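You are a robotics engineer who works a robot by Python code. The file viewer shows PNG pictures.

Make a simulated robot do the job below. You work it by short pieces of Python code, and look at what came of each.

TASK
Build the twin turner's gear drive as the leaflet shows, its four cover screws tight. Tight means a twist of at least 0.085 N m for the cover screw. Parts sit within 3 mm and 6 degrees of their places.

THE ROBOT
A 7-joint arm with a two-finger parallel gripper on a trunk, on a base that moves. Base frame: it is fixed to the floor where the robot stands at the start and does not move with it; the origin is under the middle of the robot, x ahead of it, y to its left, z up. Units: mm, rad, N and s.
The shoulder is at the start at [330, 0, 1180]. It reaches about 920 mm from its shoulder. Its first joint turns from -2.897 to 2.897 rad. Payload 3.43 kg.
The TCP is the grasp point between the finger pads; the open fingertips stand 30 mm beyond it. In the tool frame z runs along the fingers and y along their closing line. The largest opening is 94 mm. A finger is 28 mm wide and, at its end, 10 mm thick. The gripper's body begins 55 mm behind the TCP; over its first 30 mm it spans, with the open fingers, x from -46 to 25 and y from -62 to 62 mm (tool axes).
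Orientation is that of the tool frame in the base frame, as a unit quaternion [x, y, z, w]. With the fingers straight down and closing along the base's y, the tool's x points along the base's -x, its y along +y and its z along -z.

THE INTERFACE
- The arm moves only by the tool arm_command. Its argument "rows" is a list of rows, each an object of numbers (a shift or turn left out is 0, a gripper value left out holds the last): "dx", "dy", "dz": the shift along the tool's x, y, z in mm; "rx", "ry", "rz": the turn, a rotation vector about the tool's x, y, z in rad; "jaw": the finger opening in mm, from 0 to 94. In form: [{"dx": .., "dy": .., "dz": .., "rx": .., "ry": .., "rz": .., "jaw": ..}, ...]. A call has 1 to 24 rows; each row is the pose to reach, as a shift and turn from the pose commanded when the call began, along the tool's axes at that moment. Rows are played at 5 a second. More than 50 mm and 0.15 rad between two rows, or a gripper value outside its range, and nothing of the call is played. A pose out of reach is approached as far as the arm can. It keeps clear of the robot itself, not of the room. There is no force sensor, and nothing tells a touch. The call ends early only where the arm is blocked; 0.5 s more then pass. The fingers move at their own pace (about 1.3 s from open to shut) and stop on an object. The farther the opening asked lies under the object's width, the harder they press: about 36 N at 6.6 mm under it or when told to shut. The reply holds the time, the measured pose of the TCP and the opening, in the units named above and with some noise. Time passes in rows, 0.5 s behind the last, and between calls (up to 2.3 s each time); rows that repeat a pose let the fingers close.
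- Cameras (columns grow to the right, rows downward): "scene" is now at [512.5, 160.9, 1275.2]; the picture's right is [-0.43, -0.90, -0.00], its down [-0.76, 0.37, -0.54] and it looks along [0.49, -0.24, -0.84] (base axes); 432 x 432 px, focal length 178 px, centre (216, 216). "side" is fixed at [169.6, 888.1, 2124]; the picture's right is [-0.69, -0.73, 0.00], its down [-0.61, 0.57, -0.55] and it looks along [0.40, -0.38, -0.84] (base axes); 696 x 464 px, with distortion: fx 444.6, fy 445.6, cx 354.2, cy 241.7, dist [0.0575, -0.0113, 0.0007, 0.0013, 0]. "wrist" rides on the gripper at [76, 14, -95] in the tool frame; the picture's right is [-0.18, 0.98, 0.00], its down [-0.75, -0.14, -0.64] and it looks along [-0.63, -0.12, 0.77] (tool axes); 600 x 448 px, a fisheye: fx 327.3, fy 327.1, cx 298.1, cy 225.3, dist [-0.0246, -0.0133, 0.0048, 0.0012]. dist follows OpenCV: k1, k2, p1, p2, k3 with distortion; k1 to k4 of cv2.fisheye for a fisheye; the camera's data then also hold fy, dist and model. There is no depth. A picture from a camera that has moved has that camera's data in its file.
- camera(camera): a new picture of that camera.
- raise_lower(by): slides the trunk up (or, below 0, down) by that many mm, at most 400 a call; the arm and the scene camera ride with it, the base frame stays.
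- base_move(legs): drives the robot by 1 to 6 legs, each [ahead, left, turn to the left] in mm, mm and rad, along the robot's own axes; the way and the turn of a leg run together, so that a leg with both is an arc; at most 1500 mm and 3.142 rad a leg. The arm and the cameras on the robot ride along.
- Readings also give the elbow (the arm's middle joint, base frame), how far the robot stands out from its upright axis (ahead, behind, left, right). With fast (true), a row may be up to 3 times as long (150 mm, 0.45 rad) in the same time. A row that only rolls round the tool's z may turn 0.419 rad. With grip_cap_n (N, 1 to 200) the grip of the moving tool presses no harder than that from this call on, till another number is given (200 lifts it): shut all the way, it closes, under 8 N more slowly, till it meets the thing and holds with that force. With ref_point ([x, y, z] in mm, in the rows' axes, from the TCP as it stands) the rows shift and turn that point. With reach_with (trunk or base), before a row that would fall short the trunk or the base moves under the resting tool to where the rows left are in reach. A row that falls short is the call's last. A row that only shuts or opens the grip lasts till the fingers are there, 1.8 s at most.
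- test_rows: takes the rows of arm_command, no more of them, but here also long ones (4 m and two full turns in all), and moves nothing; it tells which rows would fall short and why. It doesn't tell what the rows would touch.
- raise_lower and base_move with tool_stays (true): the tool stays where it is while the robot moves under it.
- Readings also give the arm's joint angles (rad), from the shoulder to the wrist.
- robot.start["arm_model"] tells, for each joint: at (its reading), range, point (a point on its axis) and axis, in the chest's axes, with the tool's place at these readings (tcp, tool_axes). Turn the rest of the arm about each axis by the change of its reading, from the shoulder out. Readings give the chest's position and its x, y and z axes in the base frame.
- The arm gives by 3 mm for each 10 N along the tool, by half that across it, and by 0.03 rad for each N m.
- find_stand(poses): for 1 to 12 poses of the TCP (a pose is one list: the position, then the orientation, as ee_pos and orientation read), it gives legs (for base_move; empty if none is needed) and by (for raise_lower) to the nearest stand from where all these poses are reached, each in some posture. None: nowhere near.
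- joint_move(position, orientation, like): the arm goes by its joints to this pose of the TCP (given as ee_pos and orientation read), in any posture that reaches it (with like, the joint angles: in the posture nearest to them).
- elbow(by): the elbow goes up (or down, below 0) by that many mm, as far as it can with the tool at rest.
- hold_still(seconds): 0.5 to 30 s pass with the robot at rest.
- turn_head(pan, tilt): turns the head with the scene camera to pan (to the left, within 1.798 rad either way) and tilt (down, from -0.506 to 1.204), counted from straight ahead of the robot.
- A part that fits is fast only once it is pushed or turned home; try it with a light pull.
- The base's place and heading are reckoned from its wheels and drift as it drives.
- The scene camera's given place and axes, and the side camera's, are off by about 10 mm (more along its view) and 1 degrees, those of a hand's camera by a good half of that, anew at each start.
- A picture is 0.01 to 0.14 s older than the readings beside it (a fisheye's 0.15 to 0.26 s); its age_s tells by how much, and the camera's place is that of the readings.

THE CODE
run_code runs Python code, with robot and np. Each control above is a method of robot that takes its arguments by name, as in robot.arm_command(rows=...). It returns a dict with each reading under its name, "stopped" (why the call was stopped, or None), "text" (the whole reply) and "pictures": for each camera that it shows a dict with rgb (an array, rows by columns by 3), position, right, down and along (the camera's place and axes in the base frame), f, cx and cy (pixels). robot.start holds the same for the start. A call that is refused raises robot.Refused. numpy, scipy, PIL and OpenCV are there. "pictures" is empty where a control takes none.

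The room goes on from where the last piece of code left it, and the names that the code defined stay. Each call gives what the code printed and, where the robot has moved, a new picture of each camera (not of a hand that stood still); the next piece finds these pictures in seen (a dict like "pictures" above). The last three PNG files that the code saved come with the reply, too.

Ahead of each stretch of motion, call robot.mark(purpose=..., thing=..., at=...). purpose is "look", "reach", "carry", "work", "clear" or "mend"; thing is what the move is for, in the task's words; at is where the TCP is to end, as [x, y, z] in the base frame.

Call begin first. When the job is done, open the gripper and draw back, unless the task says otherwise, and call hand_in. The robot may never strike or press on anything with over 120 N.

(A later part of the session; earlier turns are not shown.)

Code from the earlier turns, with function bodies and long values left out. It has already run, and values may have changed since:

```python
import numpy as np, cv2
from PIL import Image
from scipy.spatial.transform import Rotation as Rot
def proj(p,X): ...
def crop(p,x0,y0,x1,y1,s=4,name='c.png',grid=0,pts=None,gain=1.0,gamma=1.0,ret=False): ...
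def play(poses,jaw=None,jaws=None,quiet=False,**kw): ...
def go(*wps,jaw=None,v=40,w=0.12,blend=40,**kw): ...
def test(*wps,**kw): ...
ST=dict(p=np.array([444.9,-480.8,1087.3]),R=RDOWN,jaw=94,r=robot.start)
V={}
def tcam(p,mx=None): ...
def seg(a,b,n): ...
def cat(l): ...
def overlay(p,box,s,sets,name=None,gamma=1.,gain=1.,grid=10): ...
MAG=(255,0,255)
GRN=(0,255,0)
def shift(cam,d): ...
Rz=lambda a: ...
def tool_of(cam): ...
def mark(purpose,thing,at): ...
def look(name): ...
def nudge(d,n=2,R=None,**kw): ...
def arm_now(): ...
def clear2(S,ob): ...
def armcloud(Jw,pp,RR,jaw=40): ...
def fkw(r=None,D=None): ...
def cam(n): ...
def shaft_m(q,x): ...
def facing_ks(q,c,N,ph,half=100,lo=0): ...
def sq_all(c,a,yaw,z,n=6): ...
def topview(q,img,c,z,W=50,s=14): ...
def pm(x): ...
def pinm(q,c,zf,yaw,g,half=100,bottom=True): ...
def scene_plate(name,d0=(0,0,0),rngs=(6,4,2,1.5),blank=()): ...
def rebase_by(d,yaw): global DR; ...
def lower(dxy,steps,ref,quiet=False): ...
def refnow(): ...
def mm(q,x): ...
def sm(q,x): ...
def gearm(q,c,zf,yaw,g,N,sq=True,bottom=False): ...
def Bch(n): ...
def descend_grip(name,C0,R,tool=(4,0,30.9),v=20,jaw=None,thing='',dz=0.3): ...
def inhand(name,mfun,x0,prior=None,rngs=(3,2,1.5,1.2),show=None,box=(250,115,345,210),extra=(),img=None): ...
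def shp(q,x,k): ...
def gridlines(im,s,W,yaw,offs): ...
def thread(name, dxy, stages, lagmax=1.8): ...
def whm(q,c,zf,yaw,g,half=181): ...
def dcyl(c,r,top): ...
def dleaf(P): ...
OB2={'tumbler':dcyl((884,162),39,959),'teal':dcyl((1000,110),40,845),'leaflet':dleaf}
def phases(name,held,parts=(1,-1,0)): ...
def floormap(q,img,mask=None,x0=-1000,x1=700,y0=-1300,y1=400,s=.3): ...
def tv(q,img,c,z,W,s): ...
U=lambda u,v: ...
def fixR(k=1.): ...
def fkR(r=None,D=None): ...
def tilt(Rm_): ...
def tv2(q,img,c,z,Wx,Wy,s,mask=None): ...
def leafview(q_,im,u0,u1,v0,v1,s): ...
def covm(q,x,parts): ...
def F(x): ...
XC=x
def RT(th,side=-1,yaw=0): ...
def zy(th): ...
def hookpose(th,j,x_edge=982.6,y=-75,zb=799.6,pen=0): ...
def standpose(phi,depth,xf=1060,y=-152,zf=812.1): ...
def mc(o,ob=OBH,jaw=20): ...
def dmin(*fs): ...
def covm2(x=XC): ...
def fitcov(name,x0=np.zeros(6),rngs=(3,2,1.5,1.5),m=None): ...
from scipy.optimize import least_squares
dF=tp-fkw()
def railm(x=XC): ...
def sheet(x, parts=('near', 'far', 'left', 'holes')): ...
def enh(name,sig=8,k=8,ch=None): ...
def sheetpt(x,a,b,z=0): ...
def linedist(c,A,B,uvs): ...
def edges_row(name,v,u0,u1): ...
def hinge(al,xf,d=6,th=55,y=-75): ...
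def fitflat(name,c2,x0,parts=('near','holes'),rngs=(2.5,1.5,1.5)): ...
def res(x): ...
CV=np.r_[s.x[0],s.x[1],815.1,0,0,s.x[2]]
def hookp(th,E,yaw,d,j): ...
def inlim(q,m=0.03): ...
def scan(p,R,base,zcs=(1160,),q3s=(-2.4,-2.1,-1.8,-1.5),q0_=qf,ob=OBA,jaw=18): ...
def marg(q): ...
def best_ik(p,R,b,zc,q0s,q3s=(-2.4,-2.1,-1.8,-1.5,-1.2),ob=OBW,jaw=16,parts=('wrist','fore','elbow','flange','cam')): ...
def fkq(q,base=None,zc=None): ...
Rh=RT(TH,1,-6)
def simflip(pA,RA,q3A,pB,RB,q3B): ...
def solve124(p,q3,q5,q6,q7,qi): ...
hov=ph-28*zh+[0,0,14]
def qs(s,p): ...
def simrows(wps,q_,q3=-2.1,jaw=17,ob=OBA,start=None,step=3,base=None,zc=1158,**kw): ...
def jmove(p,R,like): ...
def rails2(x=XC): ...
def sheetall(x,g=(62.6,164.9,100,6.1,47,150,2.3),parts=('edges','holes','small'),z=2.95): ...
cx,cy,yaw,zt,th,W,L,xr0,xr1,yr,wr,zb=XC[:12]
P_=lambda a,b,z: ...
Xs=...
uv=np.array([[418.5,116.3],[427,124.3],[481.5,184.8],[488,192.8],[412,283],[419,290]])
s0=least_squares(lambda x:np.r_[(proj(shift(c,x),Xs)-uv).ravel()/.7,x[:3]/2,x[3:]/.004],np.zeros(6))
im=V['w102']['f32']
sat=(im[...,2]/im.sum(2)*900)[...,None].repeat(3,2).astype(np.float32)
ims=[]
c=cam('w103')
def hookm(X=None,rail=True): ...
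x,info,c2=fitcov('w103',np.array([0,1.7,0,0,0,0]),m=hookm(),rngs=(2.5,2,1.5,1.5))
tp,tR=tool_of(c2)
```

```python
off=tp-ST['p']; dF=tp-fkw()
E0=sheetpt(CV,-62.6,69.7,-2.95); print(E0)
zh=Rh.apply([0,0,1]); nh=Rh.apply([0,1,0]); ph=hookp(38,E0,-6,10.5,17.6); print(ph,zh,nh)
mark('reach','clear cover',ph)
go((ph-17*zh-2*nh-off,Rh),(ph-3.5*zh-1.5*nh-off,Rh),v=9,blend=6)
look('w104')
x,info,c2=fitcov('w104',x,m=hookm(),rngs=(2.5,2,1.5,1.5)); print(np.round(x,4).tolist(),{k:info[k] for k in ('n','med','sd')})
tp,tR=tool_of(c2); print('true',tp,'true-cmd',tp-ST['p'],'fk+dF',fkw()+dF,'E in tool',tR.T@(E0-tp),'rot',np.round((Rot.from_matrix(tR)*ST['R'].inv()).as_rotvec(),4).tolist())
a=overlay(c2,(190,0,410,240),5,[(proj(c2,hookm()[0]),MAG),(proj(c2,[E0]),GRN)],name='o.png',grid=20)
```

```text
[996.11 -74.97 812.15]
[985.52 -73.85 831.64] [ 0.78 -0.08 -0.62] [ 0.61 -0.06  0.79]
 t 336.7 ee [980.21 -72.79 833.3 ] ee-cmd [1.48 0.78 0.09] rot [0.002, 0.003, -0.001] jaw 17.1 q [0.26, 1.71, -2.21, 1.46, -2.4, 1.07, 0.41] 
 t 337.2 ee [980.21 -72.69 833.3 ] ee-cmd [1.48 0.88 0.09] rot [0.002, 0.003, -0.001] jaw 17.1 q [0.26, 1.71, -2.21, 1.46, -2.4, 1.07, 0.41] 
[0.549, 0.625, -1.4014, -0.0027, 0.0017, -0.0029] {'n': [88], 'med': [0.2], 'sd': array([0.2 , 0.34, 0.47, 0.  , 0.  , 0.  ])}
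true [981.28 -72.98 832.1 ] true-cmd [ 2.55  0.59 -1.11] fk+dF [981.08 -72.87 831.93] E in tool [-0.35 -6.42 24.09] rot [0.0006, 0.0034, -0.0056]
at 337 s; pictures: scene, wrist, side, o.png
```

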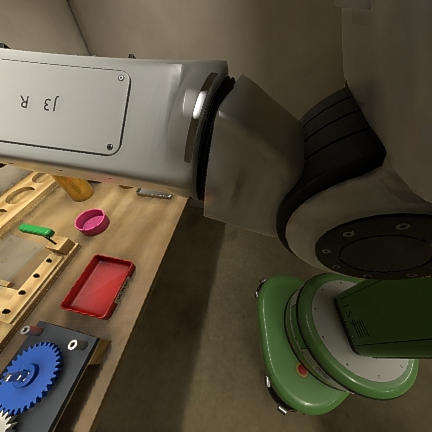

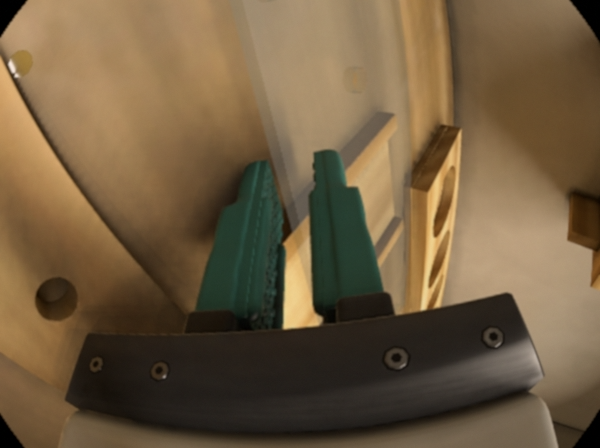

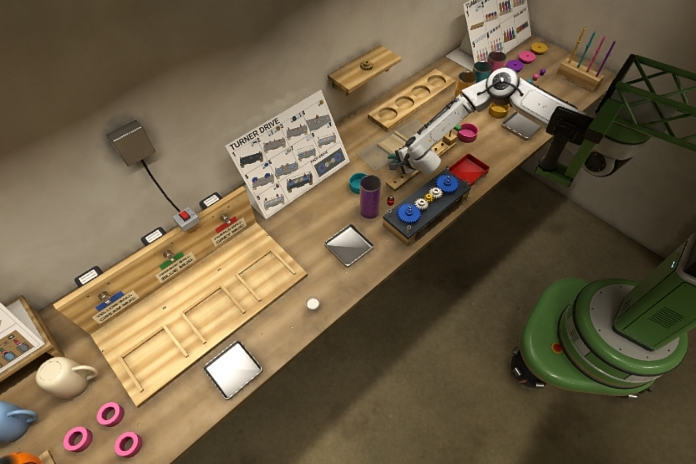

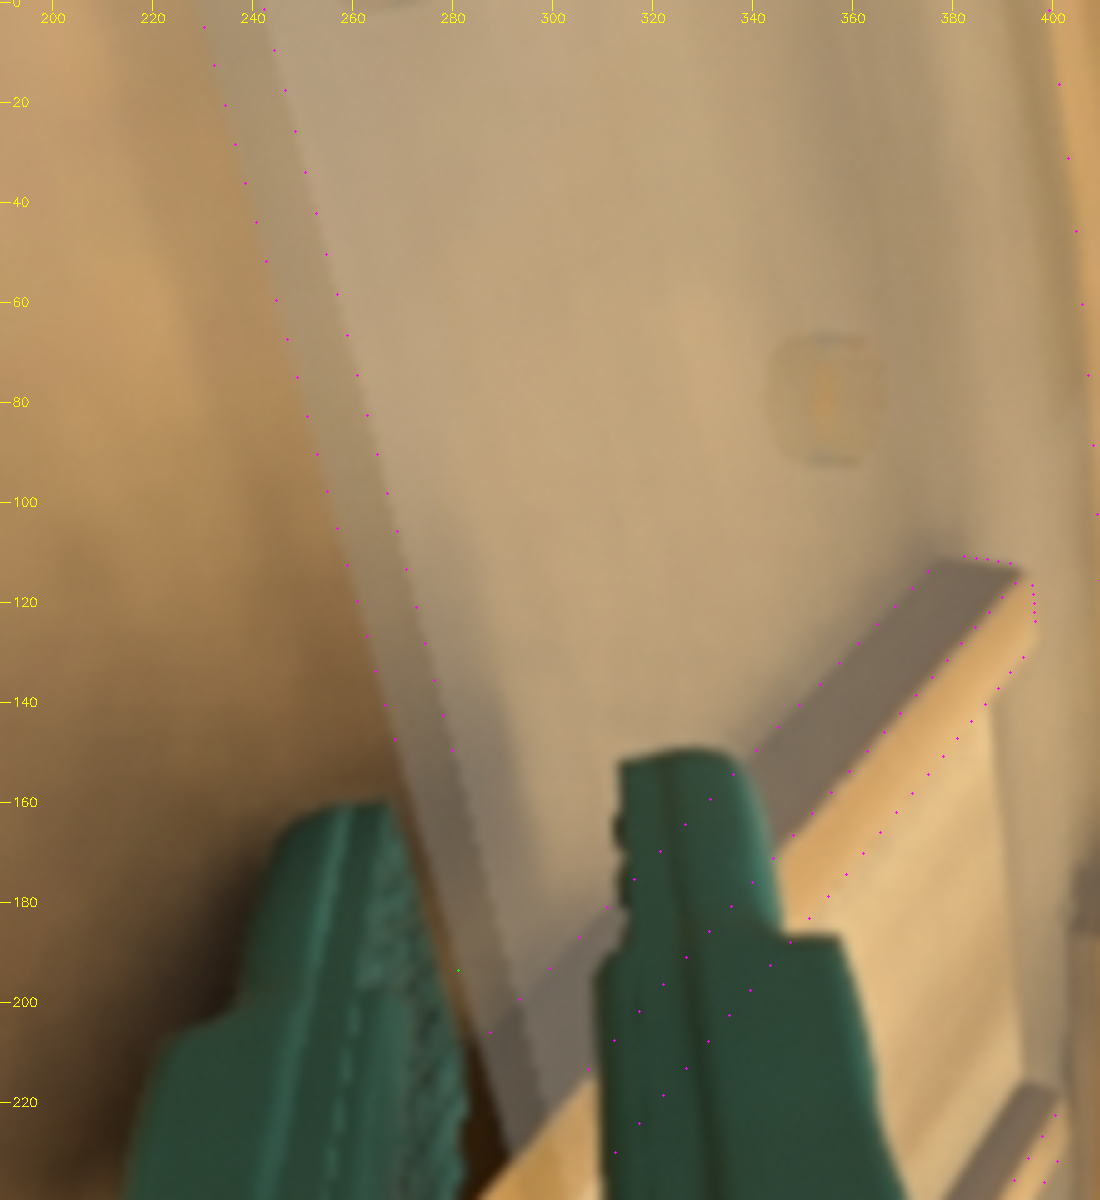

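```python
f0=fkw(); d=2.0*nh+4.2*zh; print(d)
nudge(d,n=2)
look('w105')
x,info,c2=fitcov('w105',x,m=hookm(),rngs=(2.5,2,1.5,1.5)); print(np.round(x,4).tolist(),{k:info[k] for k in ('n','med','sd')})
tp,tR=tool_of(c2); print('true',tp,'true-cmd',tp-ST['p'],'fk+dF',fkw()+dF,'lag',fkw()-f0-d,'E in tool',tR.T@(E0-tp))
a=overlay(c2,(190,0,410,240),5,[(proj(c2,hookm()[0]),MAG),(proj(c2,[E0]),GRN)],name='o.png',grid=20)
```

```text
[ 4.52 -0.47 -1.01]
 t 338.3 ee [980.95 -73.93 833.8 ] ee-cmd [-2.29  0.12  1.6 ] rot [0.002, 0.003, -0.001] jaw 17.0 q [0.26, 1.7, -2.21, 1.45, -2.4, 1.06, 0.41] 
[1.2254, 1.0137, -1.7768, -0.0021, 0.0019, -0.0026] {'n': [87], 'med': [0.2], 'sd': array([0.2 , 0.35, 0.52, 0.  , 0.  , 0.  ])}
true [983.04 -73.73 832.39] true-cmd [-0.2   0.31  0.18] fk+dF [982.95 -73.75 831.35] lag [-2.65 -0.41  0.43] E in tool [ 0.17 -7.74 22.85]
at 338 s; pictures: scene, wrist, side, o.png
```

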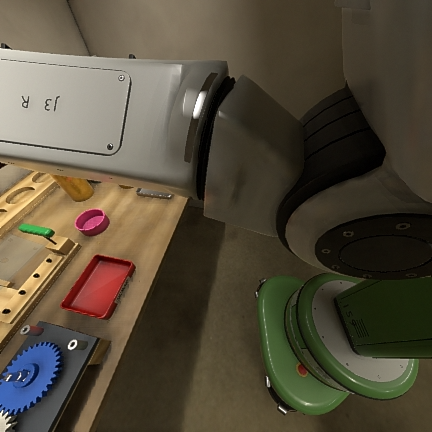

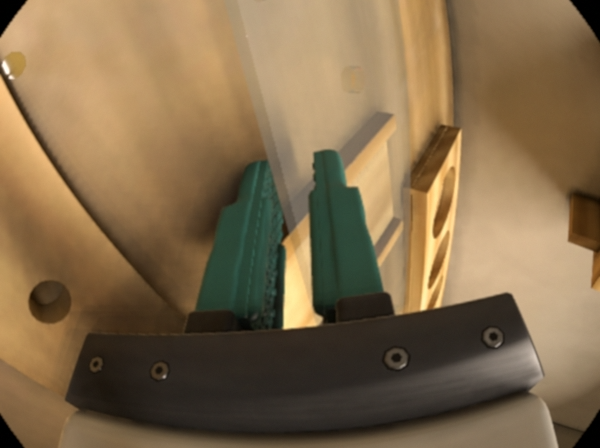

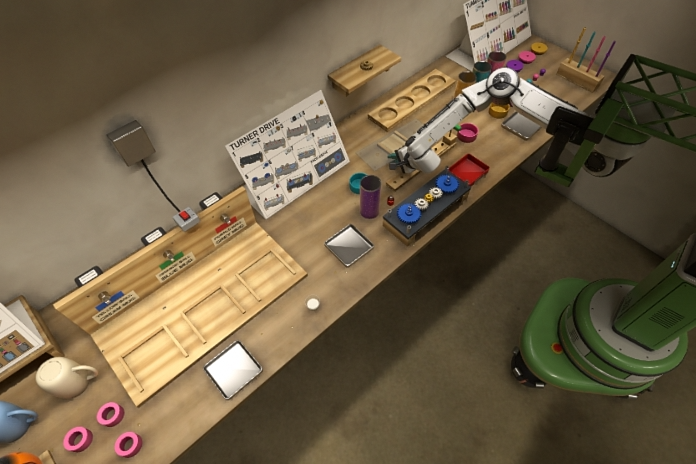

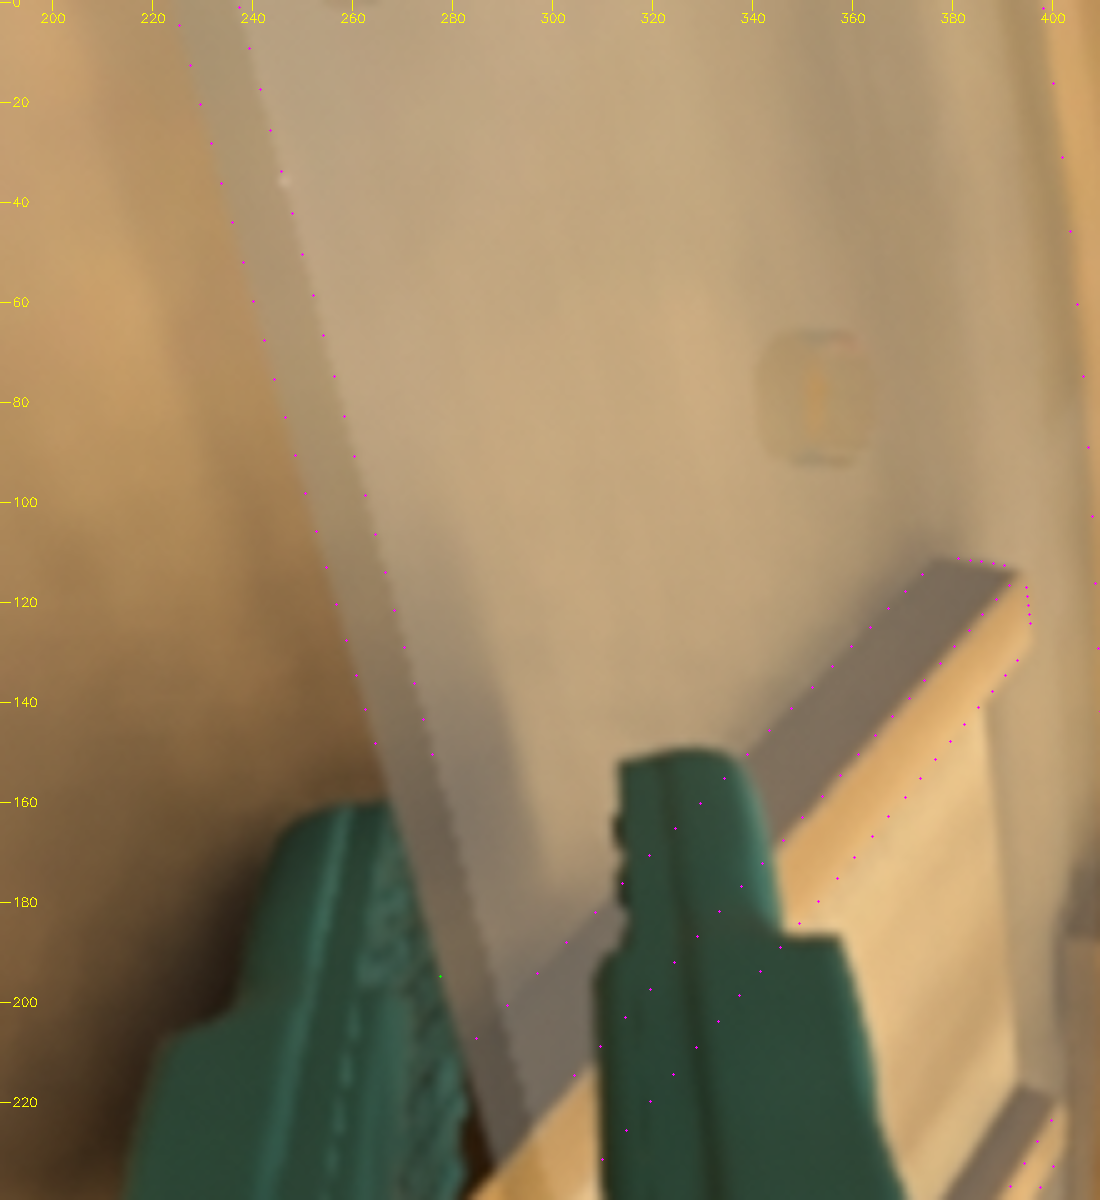

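```python
f0=fkw(); d=1.0*nh+2.7*zh; print(d)
nudge(d,n=1)
look('w106')
x,info,c2=fitcov('w106',x,m=hookm(),rngs=(2.5,2,1.5,1.5)); print(np.round(x,4).tolist(),{k:info[k] for k in ('n','med','sd')})
tp,tR=tool_of(c2); print('true',tp,'true-cmd',tp-ST['p'],'fk+dF',fkw()+dF,'lag',fkw()-f0-d,'E in tool',tR.T@(E0-tp))
a=overlay(c2,(190,0,410,240),5,[(proj(c2,hookm()[0]),MAG),(proj(c2,[E0]),GRN)],name='o.png',grid=20)
```

```text
[ 2.73 -0.29 -0.87]
 t 339.2 ee [982.43 -74.4  833.7 ] ee-cmd [-3.54 -0.07  2.37] rot [0.004, 0.007, -0.001] jaw 16.8 q [0.26, 1.7, -2.21, 1.44, -2.39, 1.06, 0.4] 
[1.1921, 1.1189, -1.7666, -0.0036, 0.001, -0.0015] {'n': [85], 'med': [0.18], 'sd': array([0.19, 0.32, 0.49, 0.  , 0.  , 0.  ])}
true [984.77 -74.03 832.09] true-cmd [-1.2   0.3   0.76] fk+dF [984.56 -73.7  831.57] lag [-1.11  0.34  1.09] E in tool [ 0.31 -8.56 21.3 ]
at 339 s; pictures: scene, wrist, side, o.png
```

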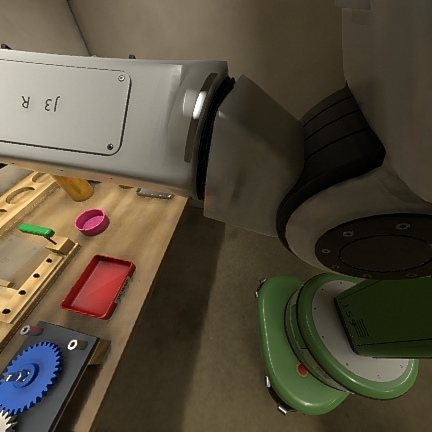

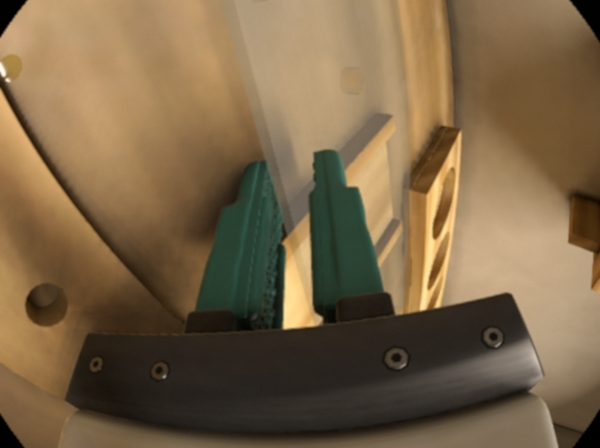

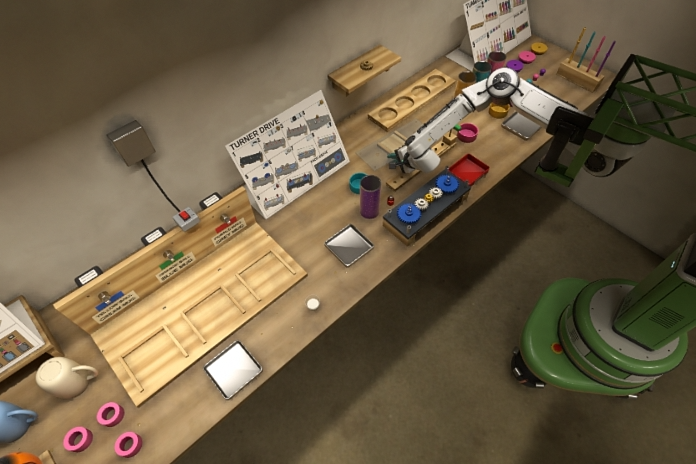

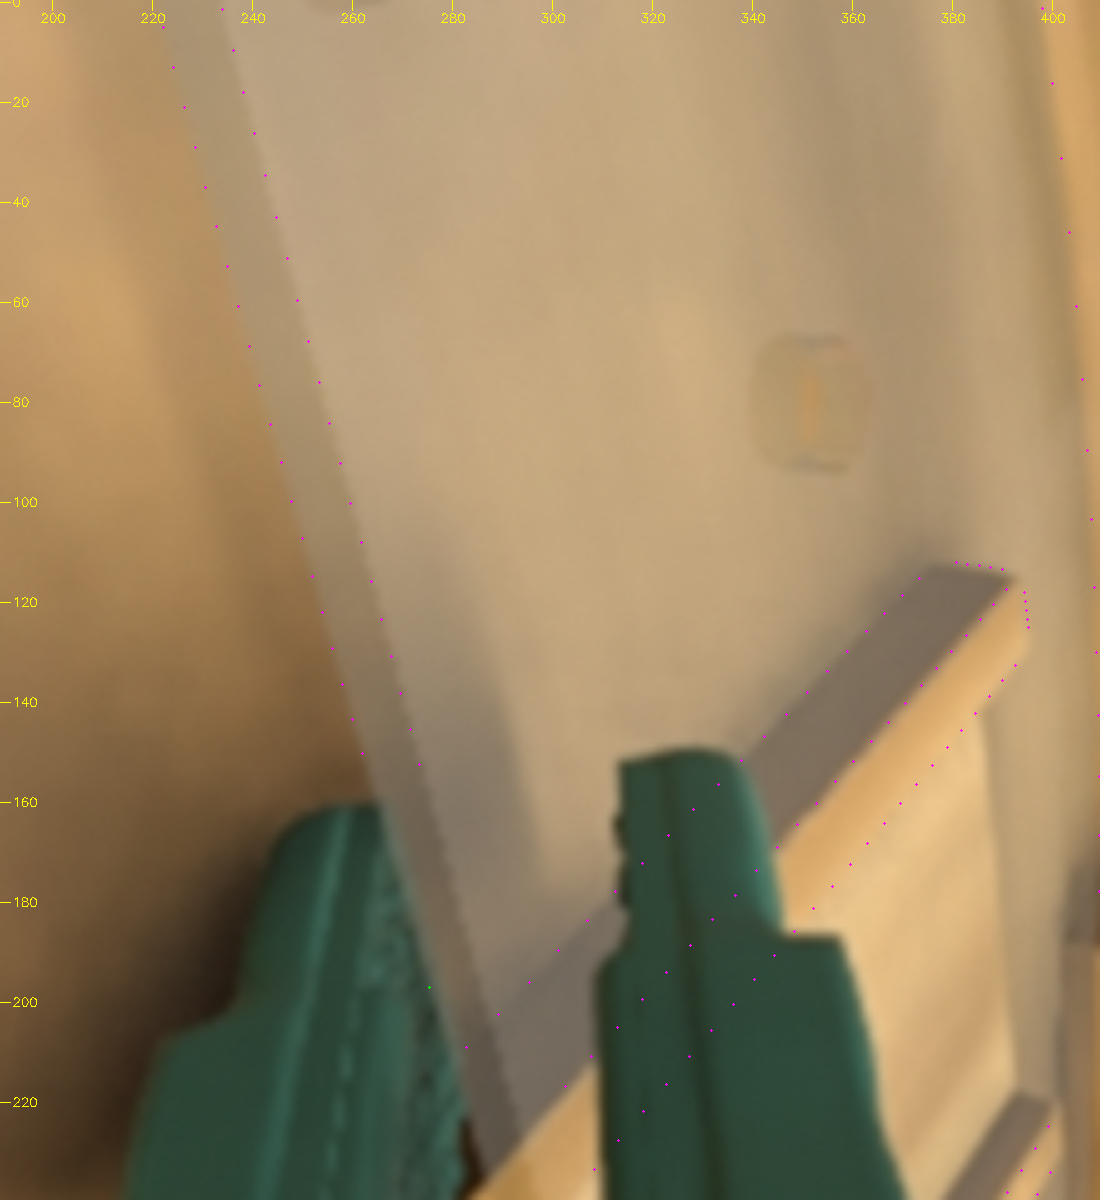

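```python
mark('work','clear cover',tp)
p0=ST['p'].copy()
r=play([(p0+[-1.2,.1,0],Rh)],jaw=11.5)
look('w107')
x,info,c2=fitcov('w107',x,m=hookm(),rngs=(2.5,2,1.5,1.5)); print(np.round(x,4).tolist(),{k:info[k] for k in ('n','med','sd')})
tp,tR=tool_of(c2); print('true',tp,'true-cmd',tp-ST['p'],'fk+dF',fkw()+dF,'E in tool',tR.T@(E0-tp))
a=overlay(c2,(190,0,410,240),5,[(proj(c2,hookm()[0]),MAG),(proj(c2,sheetall(CV,g=(62.6,164.9,100,6.7,47,150,3.4),parts=('holes','small'))[0]),GRN)],name='o.png',grid=20)
```

```text
t 340.0 ee [984.22 -74.69 832.1 ] ee-cmd [-0.56 -0.46  0.77] rot [-0.002, -0.011, -0.004] jaw 14.3 q [0.26, 1.7, -2.21, 1.45, -2.41, 1.07, 0.42] 
 t 340.5 ee [984.22 -74.69 832.  ] ee-cmd [-0.56 -0.46  0.67] rot [-0.002, -0.011, -0.004] jaw 14.2 q [0.26, 1.7, -2.21, 1.45, -2.41, 1.07, 0.42] 
[5.3029, -1.154, -4.5669, -0.0122, 0.001, -0.0015] {'n': [67], 'med': [0.2], 'sd': array([0.22, 0.49, 0.61, 0.  , 0.  , 0.  ])}
true [990.66 -77.3  828.71] true-cmd [ 5.89 -3.07 -2.62] fk+dF [986.12 -74.59 831.19] E in tool [  3.14 -10.02  14.11]
at 341 s; pictures: scene, wrist, side, o.png
```

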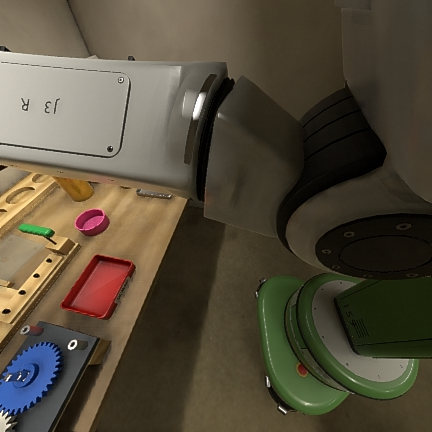

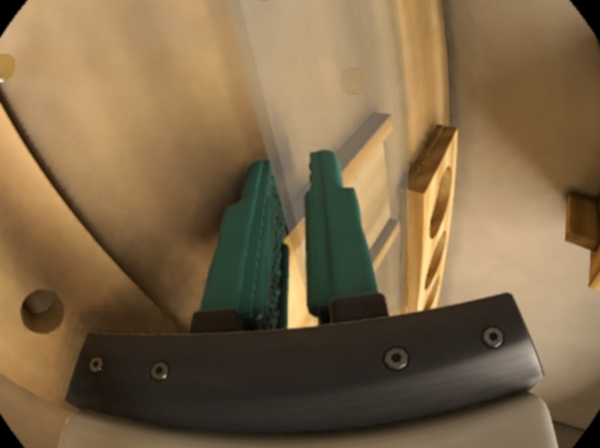

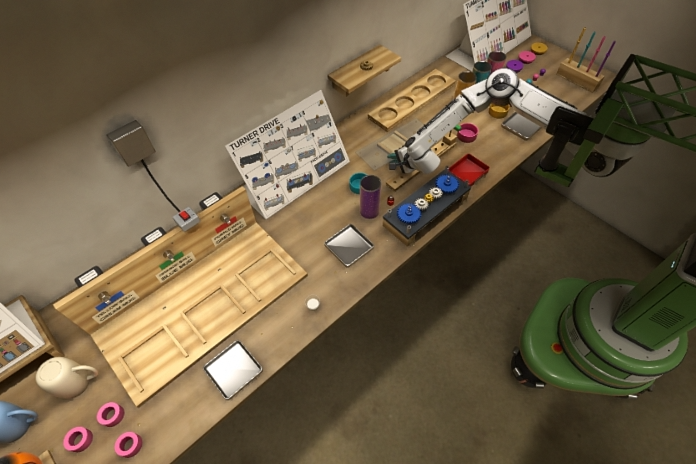

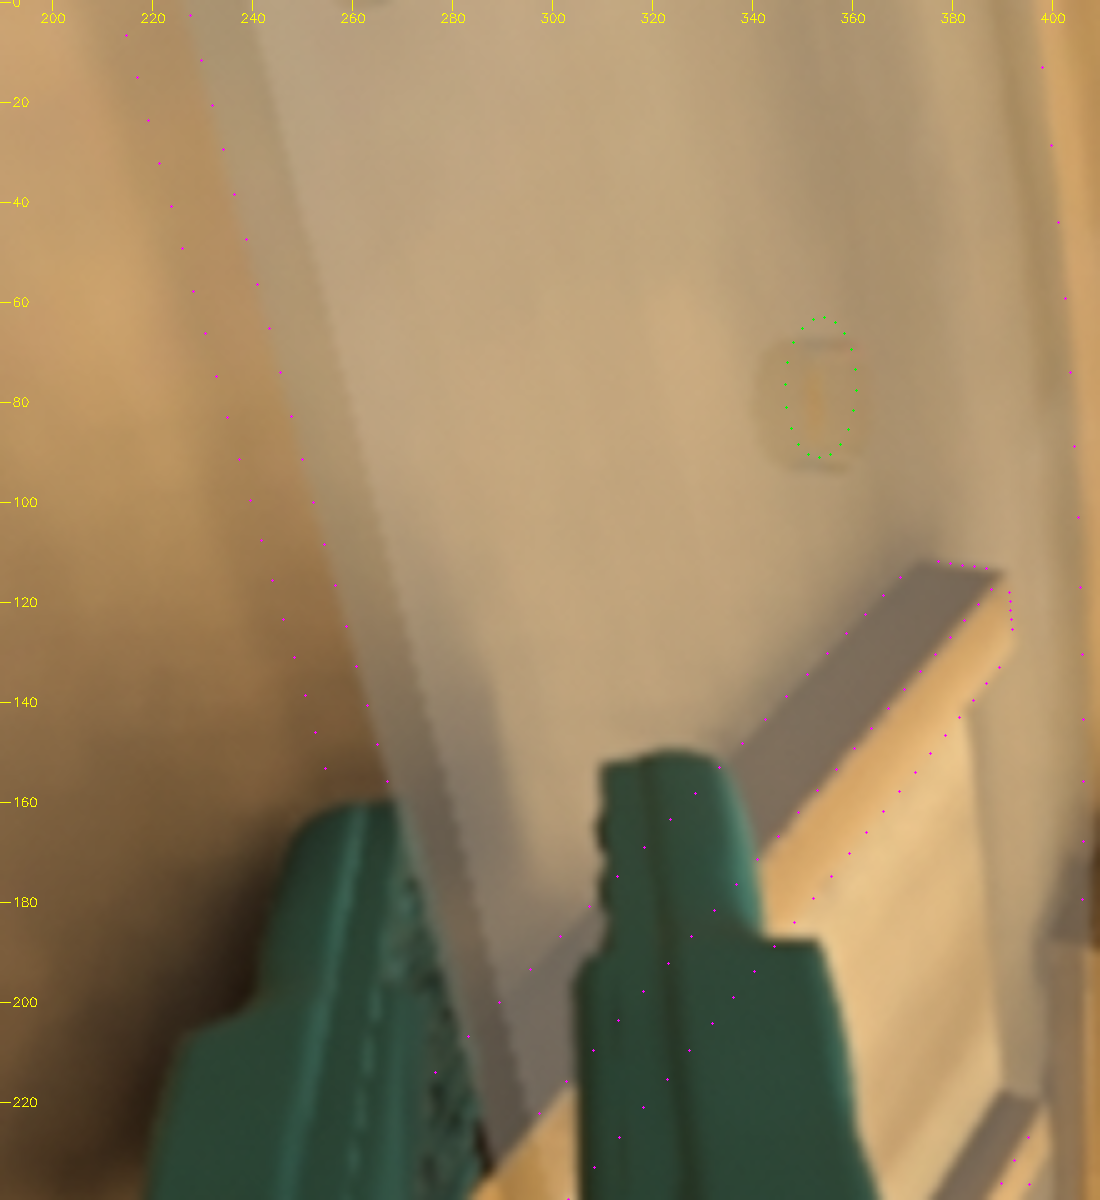

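```python
pS=ST['p'].copy(); Ry=Rz(np.radians(-6))
def hrel(al,pull=0): return pS+Ry@(hinge(al,1000-pull,d=9.5,th=38,y=0)-hinge(.7,1000,d=9.5,th=38,y=0))
print([np.round(hrel(a)-pS,1).tolist() for a in(3,6,10,20,30,38)])
P=[(hrel(a),Rh) for a in(1.5,3,5,7.5,10,12)]
mark('work','clear cover',hrel(38))
r=play(P,jaw=0)
look('w108')
```

```text
[[-0.1, 0.0, 4.7], [0.1, -0.0, 10.9], [1.0, -0.1, 19.1], [5.9, -0.6, 39.2], [14.4, -1.5, 58.2], [23.7, -2.5, 72.1]]
 t 342.2 ee [986.33 -74.6  854.7 ] ee-cmd [-0.1  -0.19  0.23] rot [-0.01, -0.011, -0.001] jaw 10.2 q [0.27, 1.74, -2.2, 1.47, -2.37, 1.07, 0.38] 
 t 342.7 ee [986.43 -74.6  854.8 ] ee-cmd [-0.   -0.2   0.33] rot [-0.01, -0.011, -0.001] jaw 10.1 q [0.27, 1.74, -2.2, 1.47, -2.37, 1.07, 0.38]
at 343 s; pictures: scene, wrist, side
```

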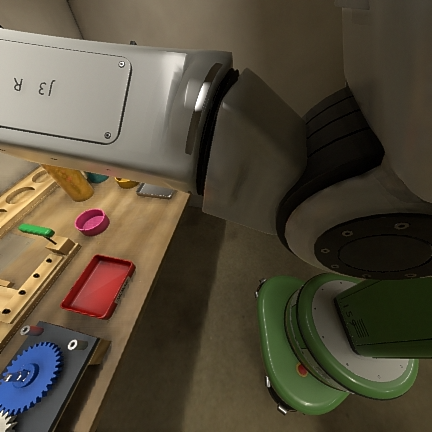

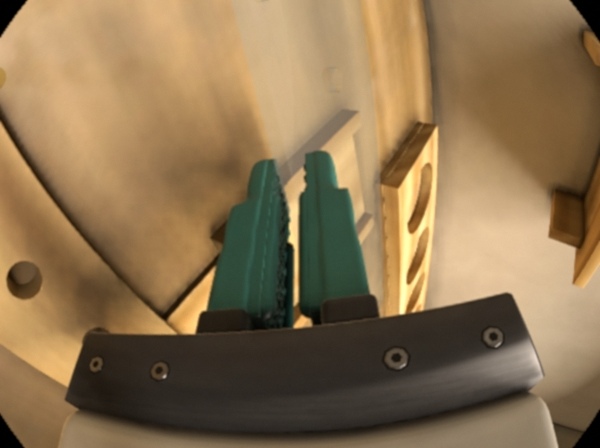

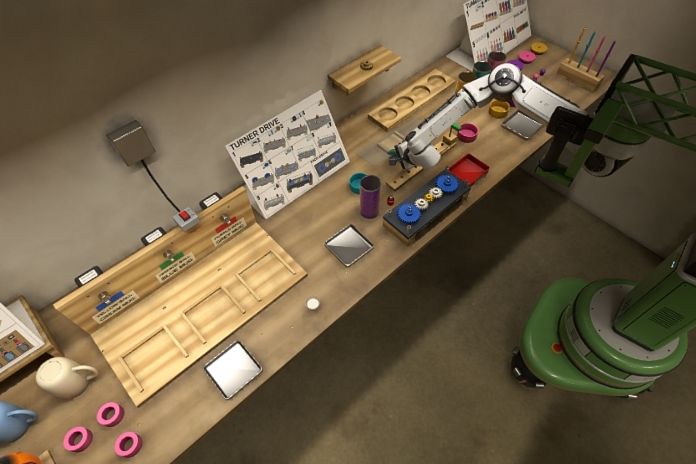

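```python
P=[(hrel(a,pull=(a-12)*.2),Rh) for a in(14.5,18,22,26,30,33.5,36,37.5)]
r=play(P,jaw=0)
look('w109')
crop(enh('w109',8,5),180,0,420,330,s=4,name='o.png',grid=20)
```

```text
t 344.6 ee [1002.93  -77.03  904.4 ] ee-cmd [ 0.16 -0.9   1.8 ] rot [-0.001, -0.001, -0.002] jaw 5.8 q [0.3, 1.82, -2.16, 1.45, -2.27, 1.03, 0.29] 
 t 345.1 ee [1002.83  -77.02  904.2 ] ee-cmd [ 0.06 -0.9   1.6 ] rot [-0.0, -0.003, -0.0] jaw 5.8 q [0.3, 1.82, -2.16, 1.45, -2.27, 1.03, 0.29]
at 345 s; pictures: scene, wrist, side, o.png
```

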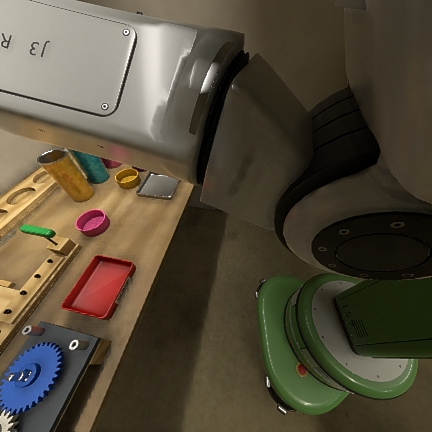

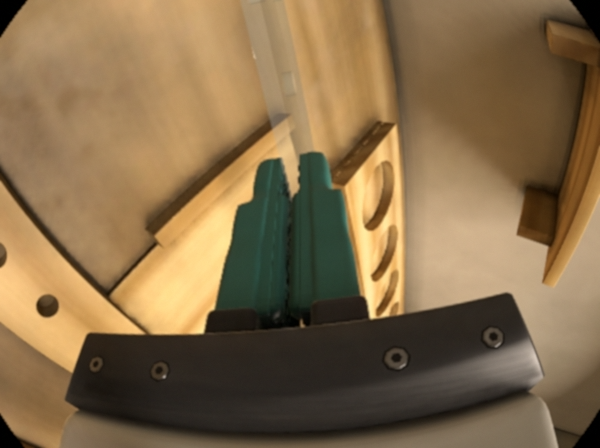

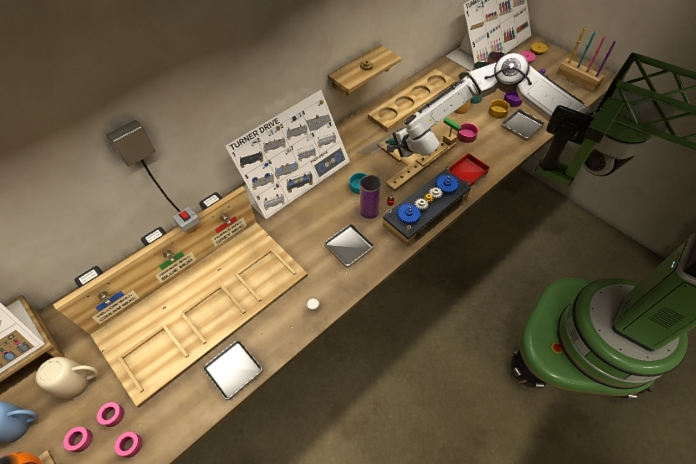

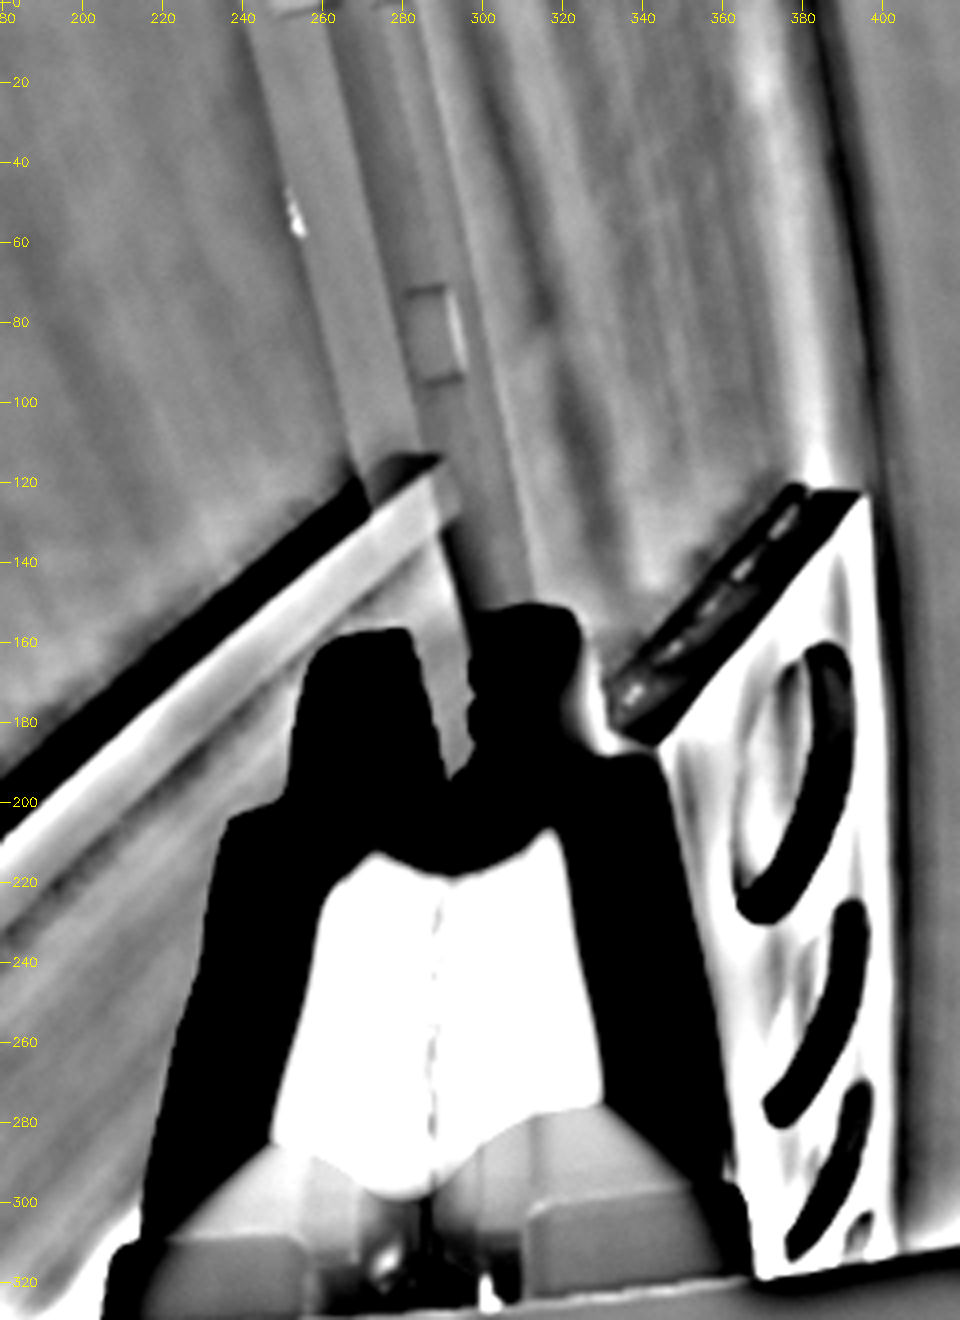

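```python
R0c=Rot.from_matrix(np.array([[0,1,0],[0,0,1],[1,0,0.]]))  # cover a->tool z, b->tool x, top->tool y
def cpt(x,a,b,z):  # x: grip b, depth, yoff, rot about tool x,y,z
    loc=R0c.apply([a+62.6-x[1],b-x[0],z]); return np.array([0,x[2],30.9])+Rot.from_rotvec(x[3:6]).apply(loc)
def chand(x,parts=('near','far','hole')):
    out=[]
    if 'near' in parts: out+=[seg(cpt(x,-62.6,x[0]+22,z),cpt(x,-62.6,min(x[0]+72,160),z),30) for z in(2.95,-2.95)]
    if 'far' in parts: out+=[seg(cpt(x,62.6,x[0]-20,2.95),cpt(x,62.6,min(x[0]+72,160),2.95),30)]
    return cat(out)
def holewalls(x,tc,a,b,r):
    Cc=cpt(x,a,b,0); nrm=cpt(x,a,b,1)-Cc; v=Cc-tc['position']; v-=nrm*(v@nrm); D=np.linalg.norm(v); v/=D; w=np.cross(nrm,v); s=r/D
    return cat([seg(Cc+r*(k*w*np.sqrt(1-s*s)-v*s)-2*nrm,Cc+r*(k*w*np.sqrt(1-s*s)-v*s)+2*nrm,5) for k in(1,-1)])
tc=tcam(V['w109']); x0=np.array([69.7,9.5,0,0,0,0])
q=enh('w109',8,8); q.update({k:tc[k] for k in('position','right','down','along')})
a=overlay(q,(230,0,330,170),8,[(proj(tc,chand(x0)[0]),MAG),(proj(tc,holewalls(x0,tc,0,100,6.8)[0]),GRN),(proj(tc,holewalls(x0,tc,-47,150,3.4)[0]),GRN),(proj(tc,holewalls(x0,tc,47,150,3.4)[0]),GRN)],name='o.png',grid=10)
```

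```text
at 345 s; pictures: o.png
```

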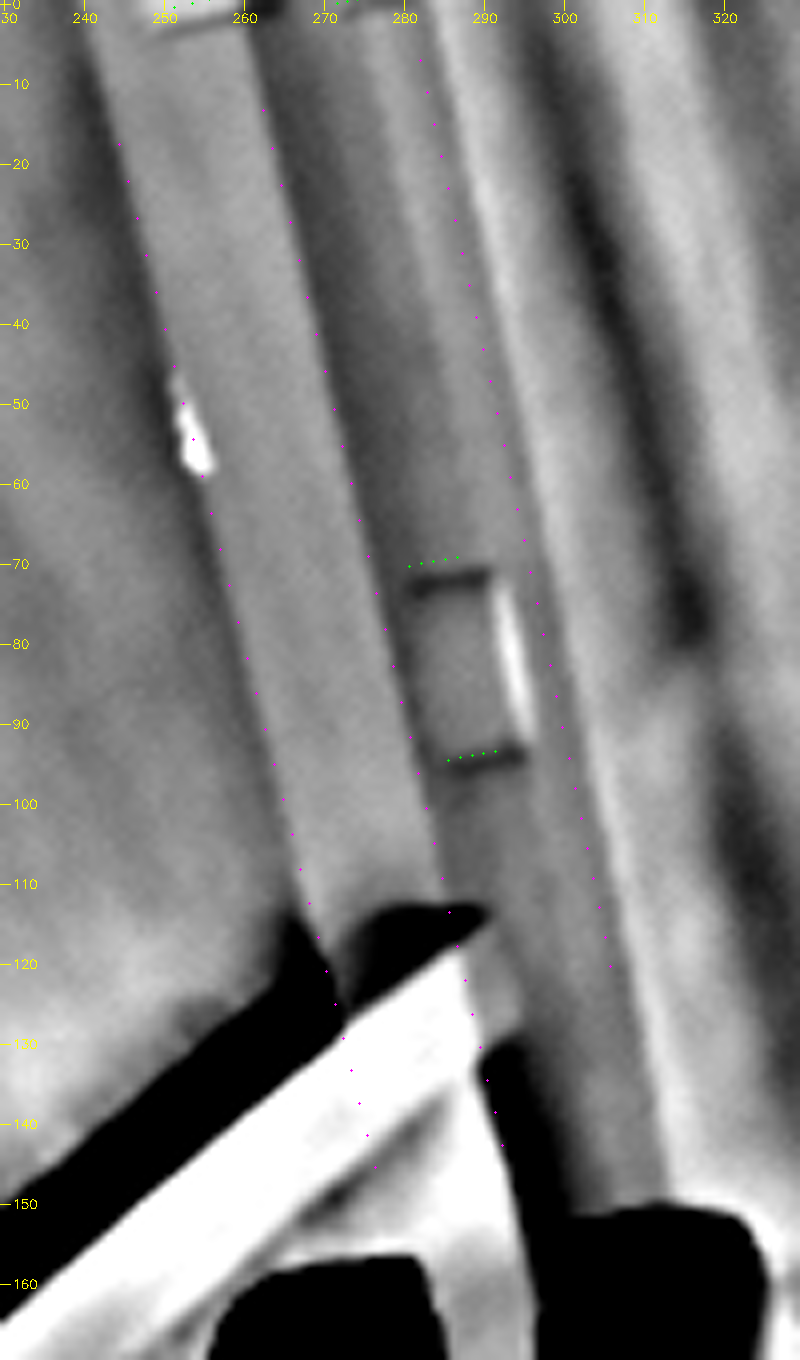

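```python
off=fkw()+dF-ST['p']; print(off, fkw()+dF)
def fpose(th,F,y,yaw,L=146.6):
    R=RT(th,1,yaw); z=R.apply([0,0,1]); return (np.array([F[0]-L*z[0],y,F[1]-L*z[2]])-off,R)
W=[fpose(41,(1113,825),-77,-6),fpose(55,(1085,830),-78,-4.5),fpose(72,(1048,826),-80,-2.2),fpose(90,(1012,817),-81,0)]
print([np.round(w[0]).tolist() for w in W])
simrows(W,np.array(ST['r']['joint angles']),q3=-2.1,jaw=6,w=.08,v=12,blend=15)
test(*W,w=.08,v=12,blend=15)
```

```text
[ 0.93 -1.33 -2.01] [1003.7   -77.46  900.59]
[[1002.0, -76.0, 923.0], [1000.0, -77.0, 952.0], [1002.0, -79.0, 967.0], [1011.0, -80.0, 966.0]]
   0 [1003.  -76.  910.] [0.33, 1.81, -2.1, 1.45, -2.26, 1.06, 0.22] 0.0 (78, 'screws', 'body')
   3 [1001.  -76.  941.] [0.35, 1.89, -2.1, 1.37, -1.91, 0.96, -0.05] 0.0 (117, 'tumbler', 'cam')
   6 [1001.  -78.  959.] [0.37, 1.9, -2.1, 1.22, -1.5, 0.98, -0.44] 0.0 (127, 'screws', 'finger')
   9 [1004.  -79.  967.] [0.33, 1.85, -2.1, 0.99, -1.21, 1.14, -0.78] 0.0 (131, 'screws', 'finger')
   12 [1010.  -80.  966.] [0.23, 1.75, -2.1, 0.66, -1.05, 1.38, -1.04] 0.0 (131, 'screws', 'finger')
   14 [1011.  -80.  966.] [0.21, 1.74, -2.1, 0.61, -1.04, 1.42, -1.07] 0.0 (131, 'screws', 'finger')
15 rows
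every row is in reach
at 345 s; pictures: scene, wrist, side
```

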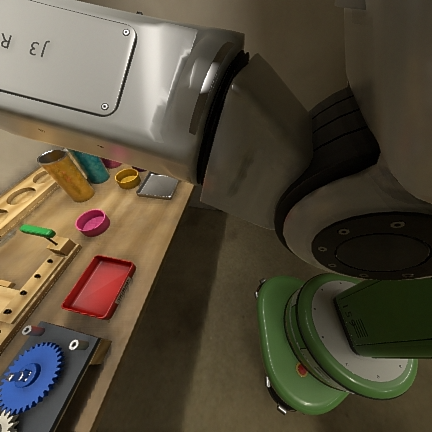

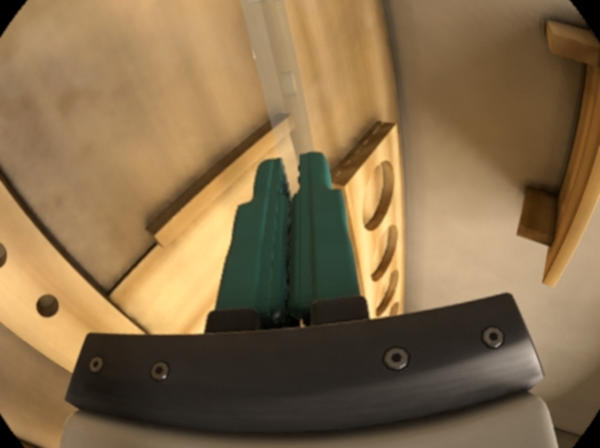

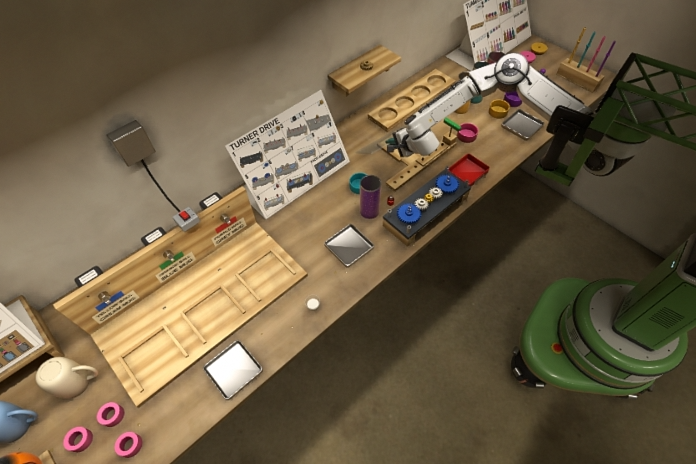

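```python
W=[fpose(41,(1113,825),-77,-6),fpose(55,(1083,830),-78,-4.5),fpose(72,(1043,826),-80,-2.2),fpose(90,(1003,817),-81,0)]
mark('carry','clear cover',W[-1][0]+off)
go(*W,w=.085,v=12,blend=15,jaw=0)
look('w110')
tc=tcam(V['w110']); q=enh('w110',8,8); q.update({k:tc[k] for k in('position','right','down','along')}); x0=np.array([70.4,9.5,0,0,0,0])
a=overlay(q,(230,0,330,170),8,[(proj(tc,chand(x0)[0]),MAG),(proj(tc,holewalls(x0,tc,0,100,6.8)[0]),GRN),(proj(tc,holewalls(x0,tc,-47,150,3.4)[0]),GRN),(proj(tc,holewalls(x0,tc,47,150,3.4)[0]),GRN)],name='o.png',grid=10)
```

```text
t 348.6 ee [1001.54  -80.66  965.9 ] ee-cmd [-0.53 -1.    0.29] rot [0.003, -0.0, 0.001] jaw 5.8 q [0.26, 1.69, -1.89, 0.68, -1.25, 1.46, -1.0] 
 t 349.1 ee [1001.54  -80.76  965.9 ] ee-cmd [-0.53 -1.1   0.29] rot [0.003, -0.0, 0.001] jaw 5.8 q [0.26, 1.69, -1.89, 0.68, -1.25, 1.46, -1.0]
at 349 s; pictures: scene, wrist, side, o.png
```

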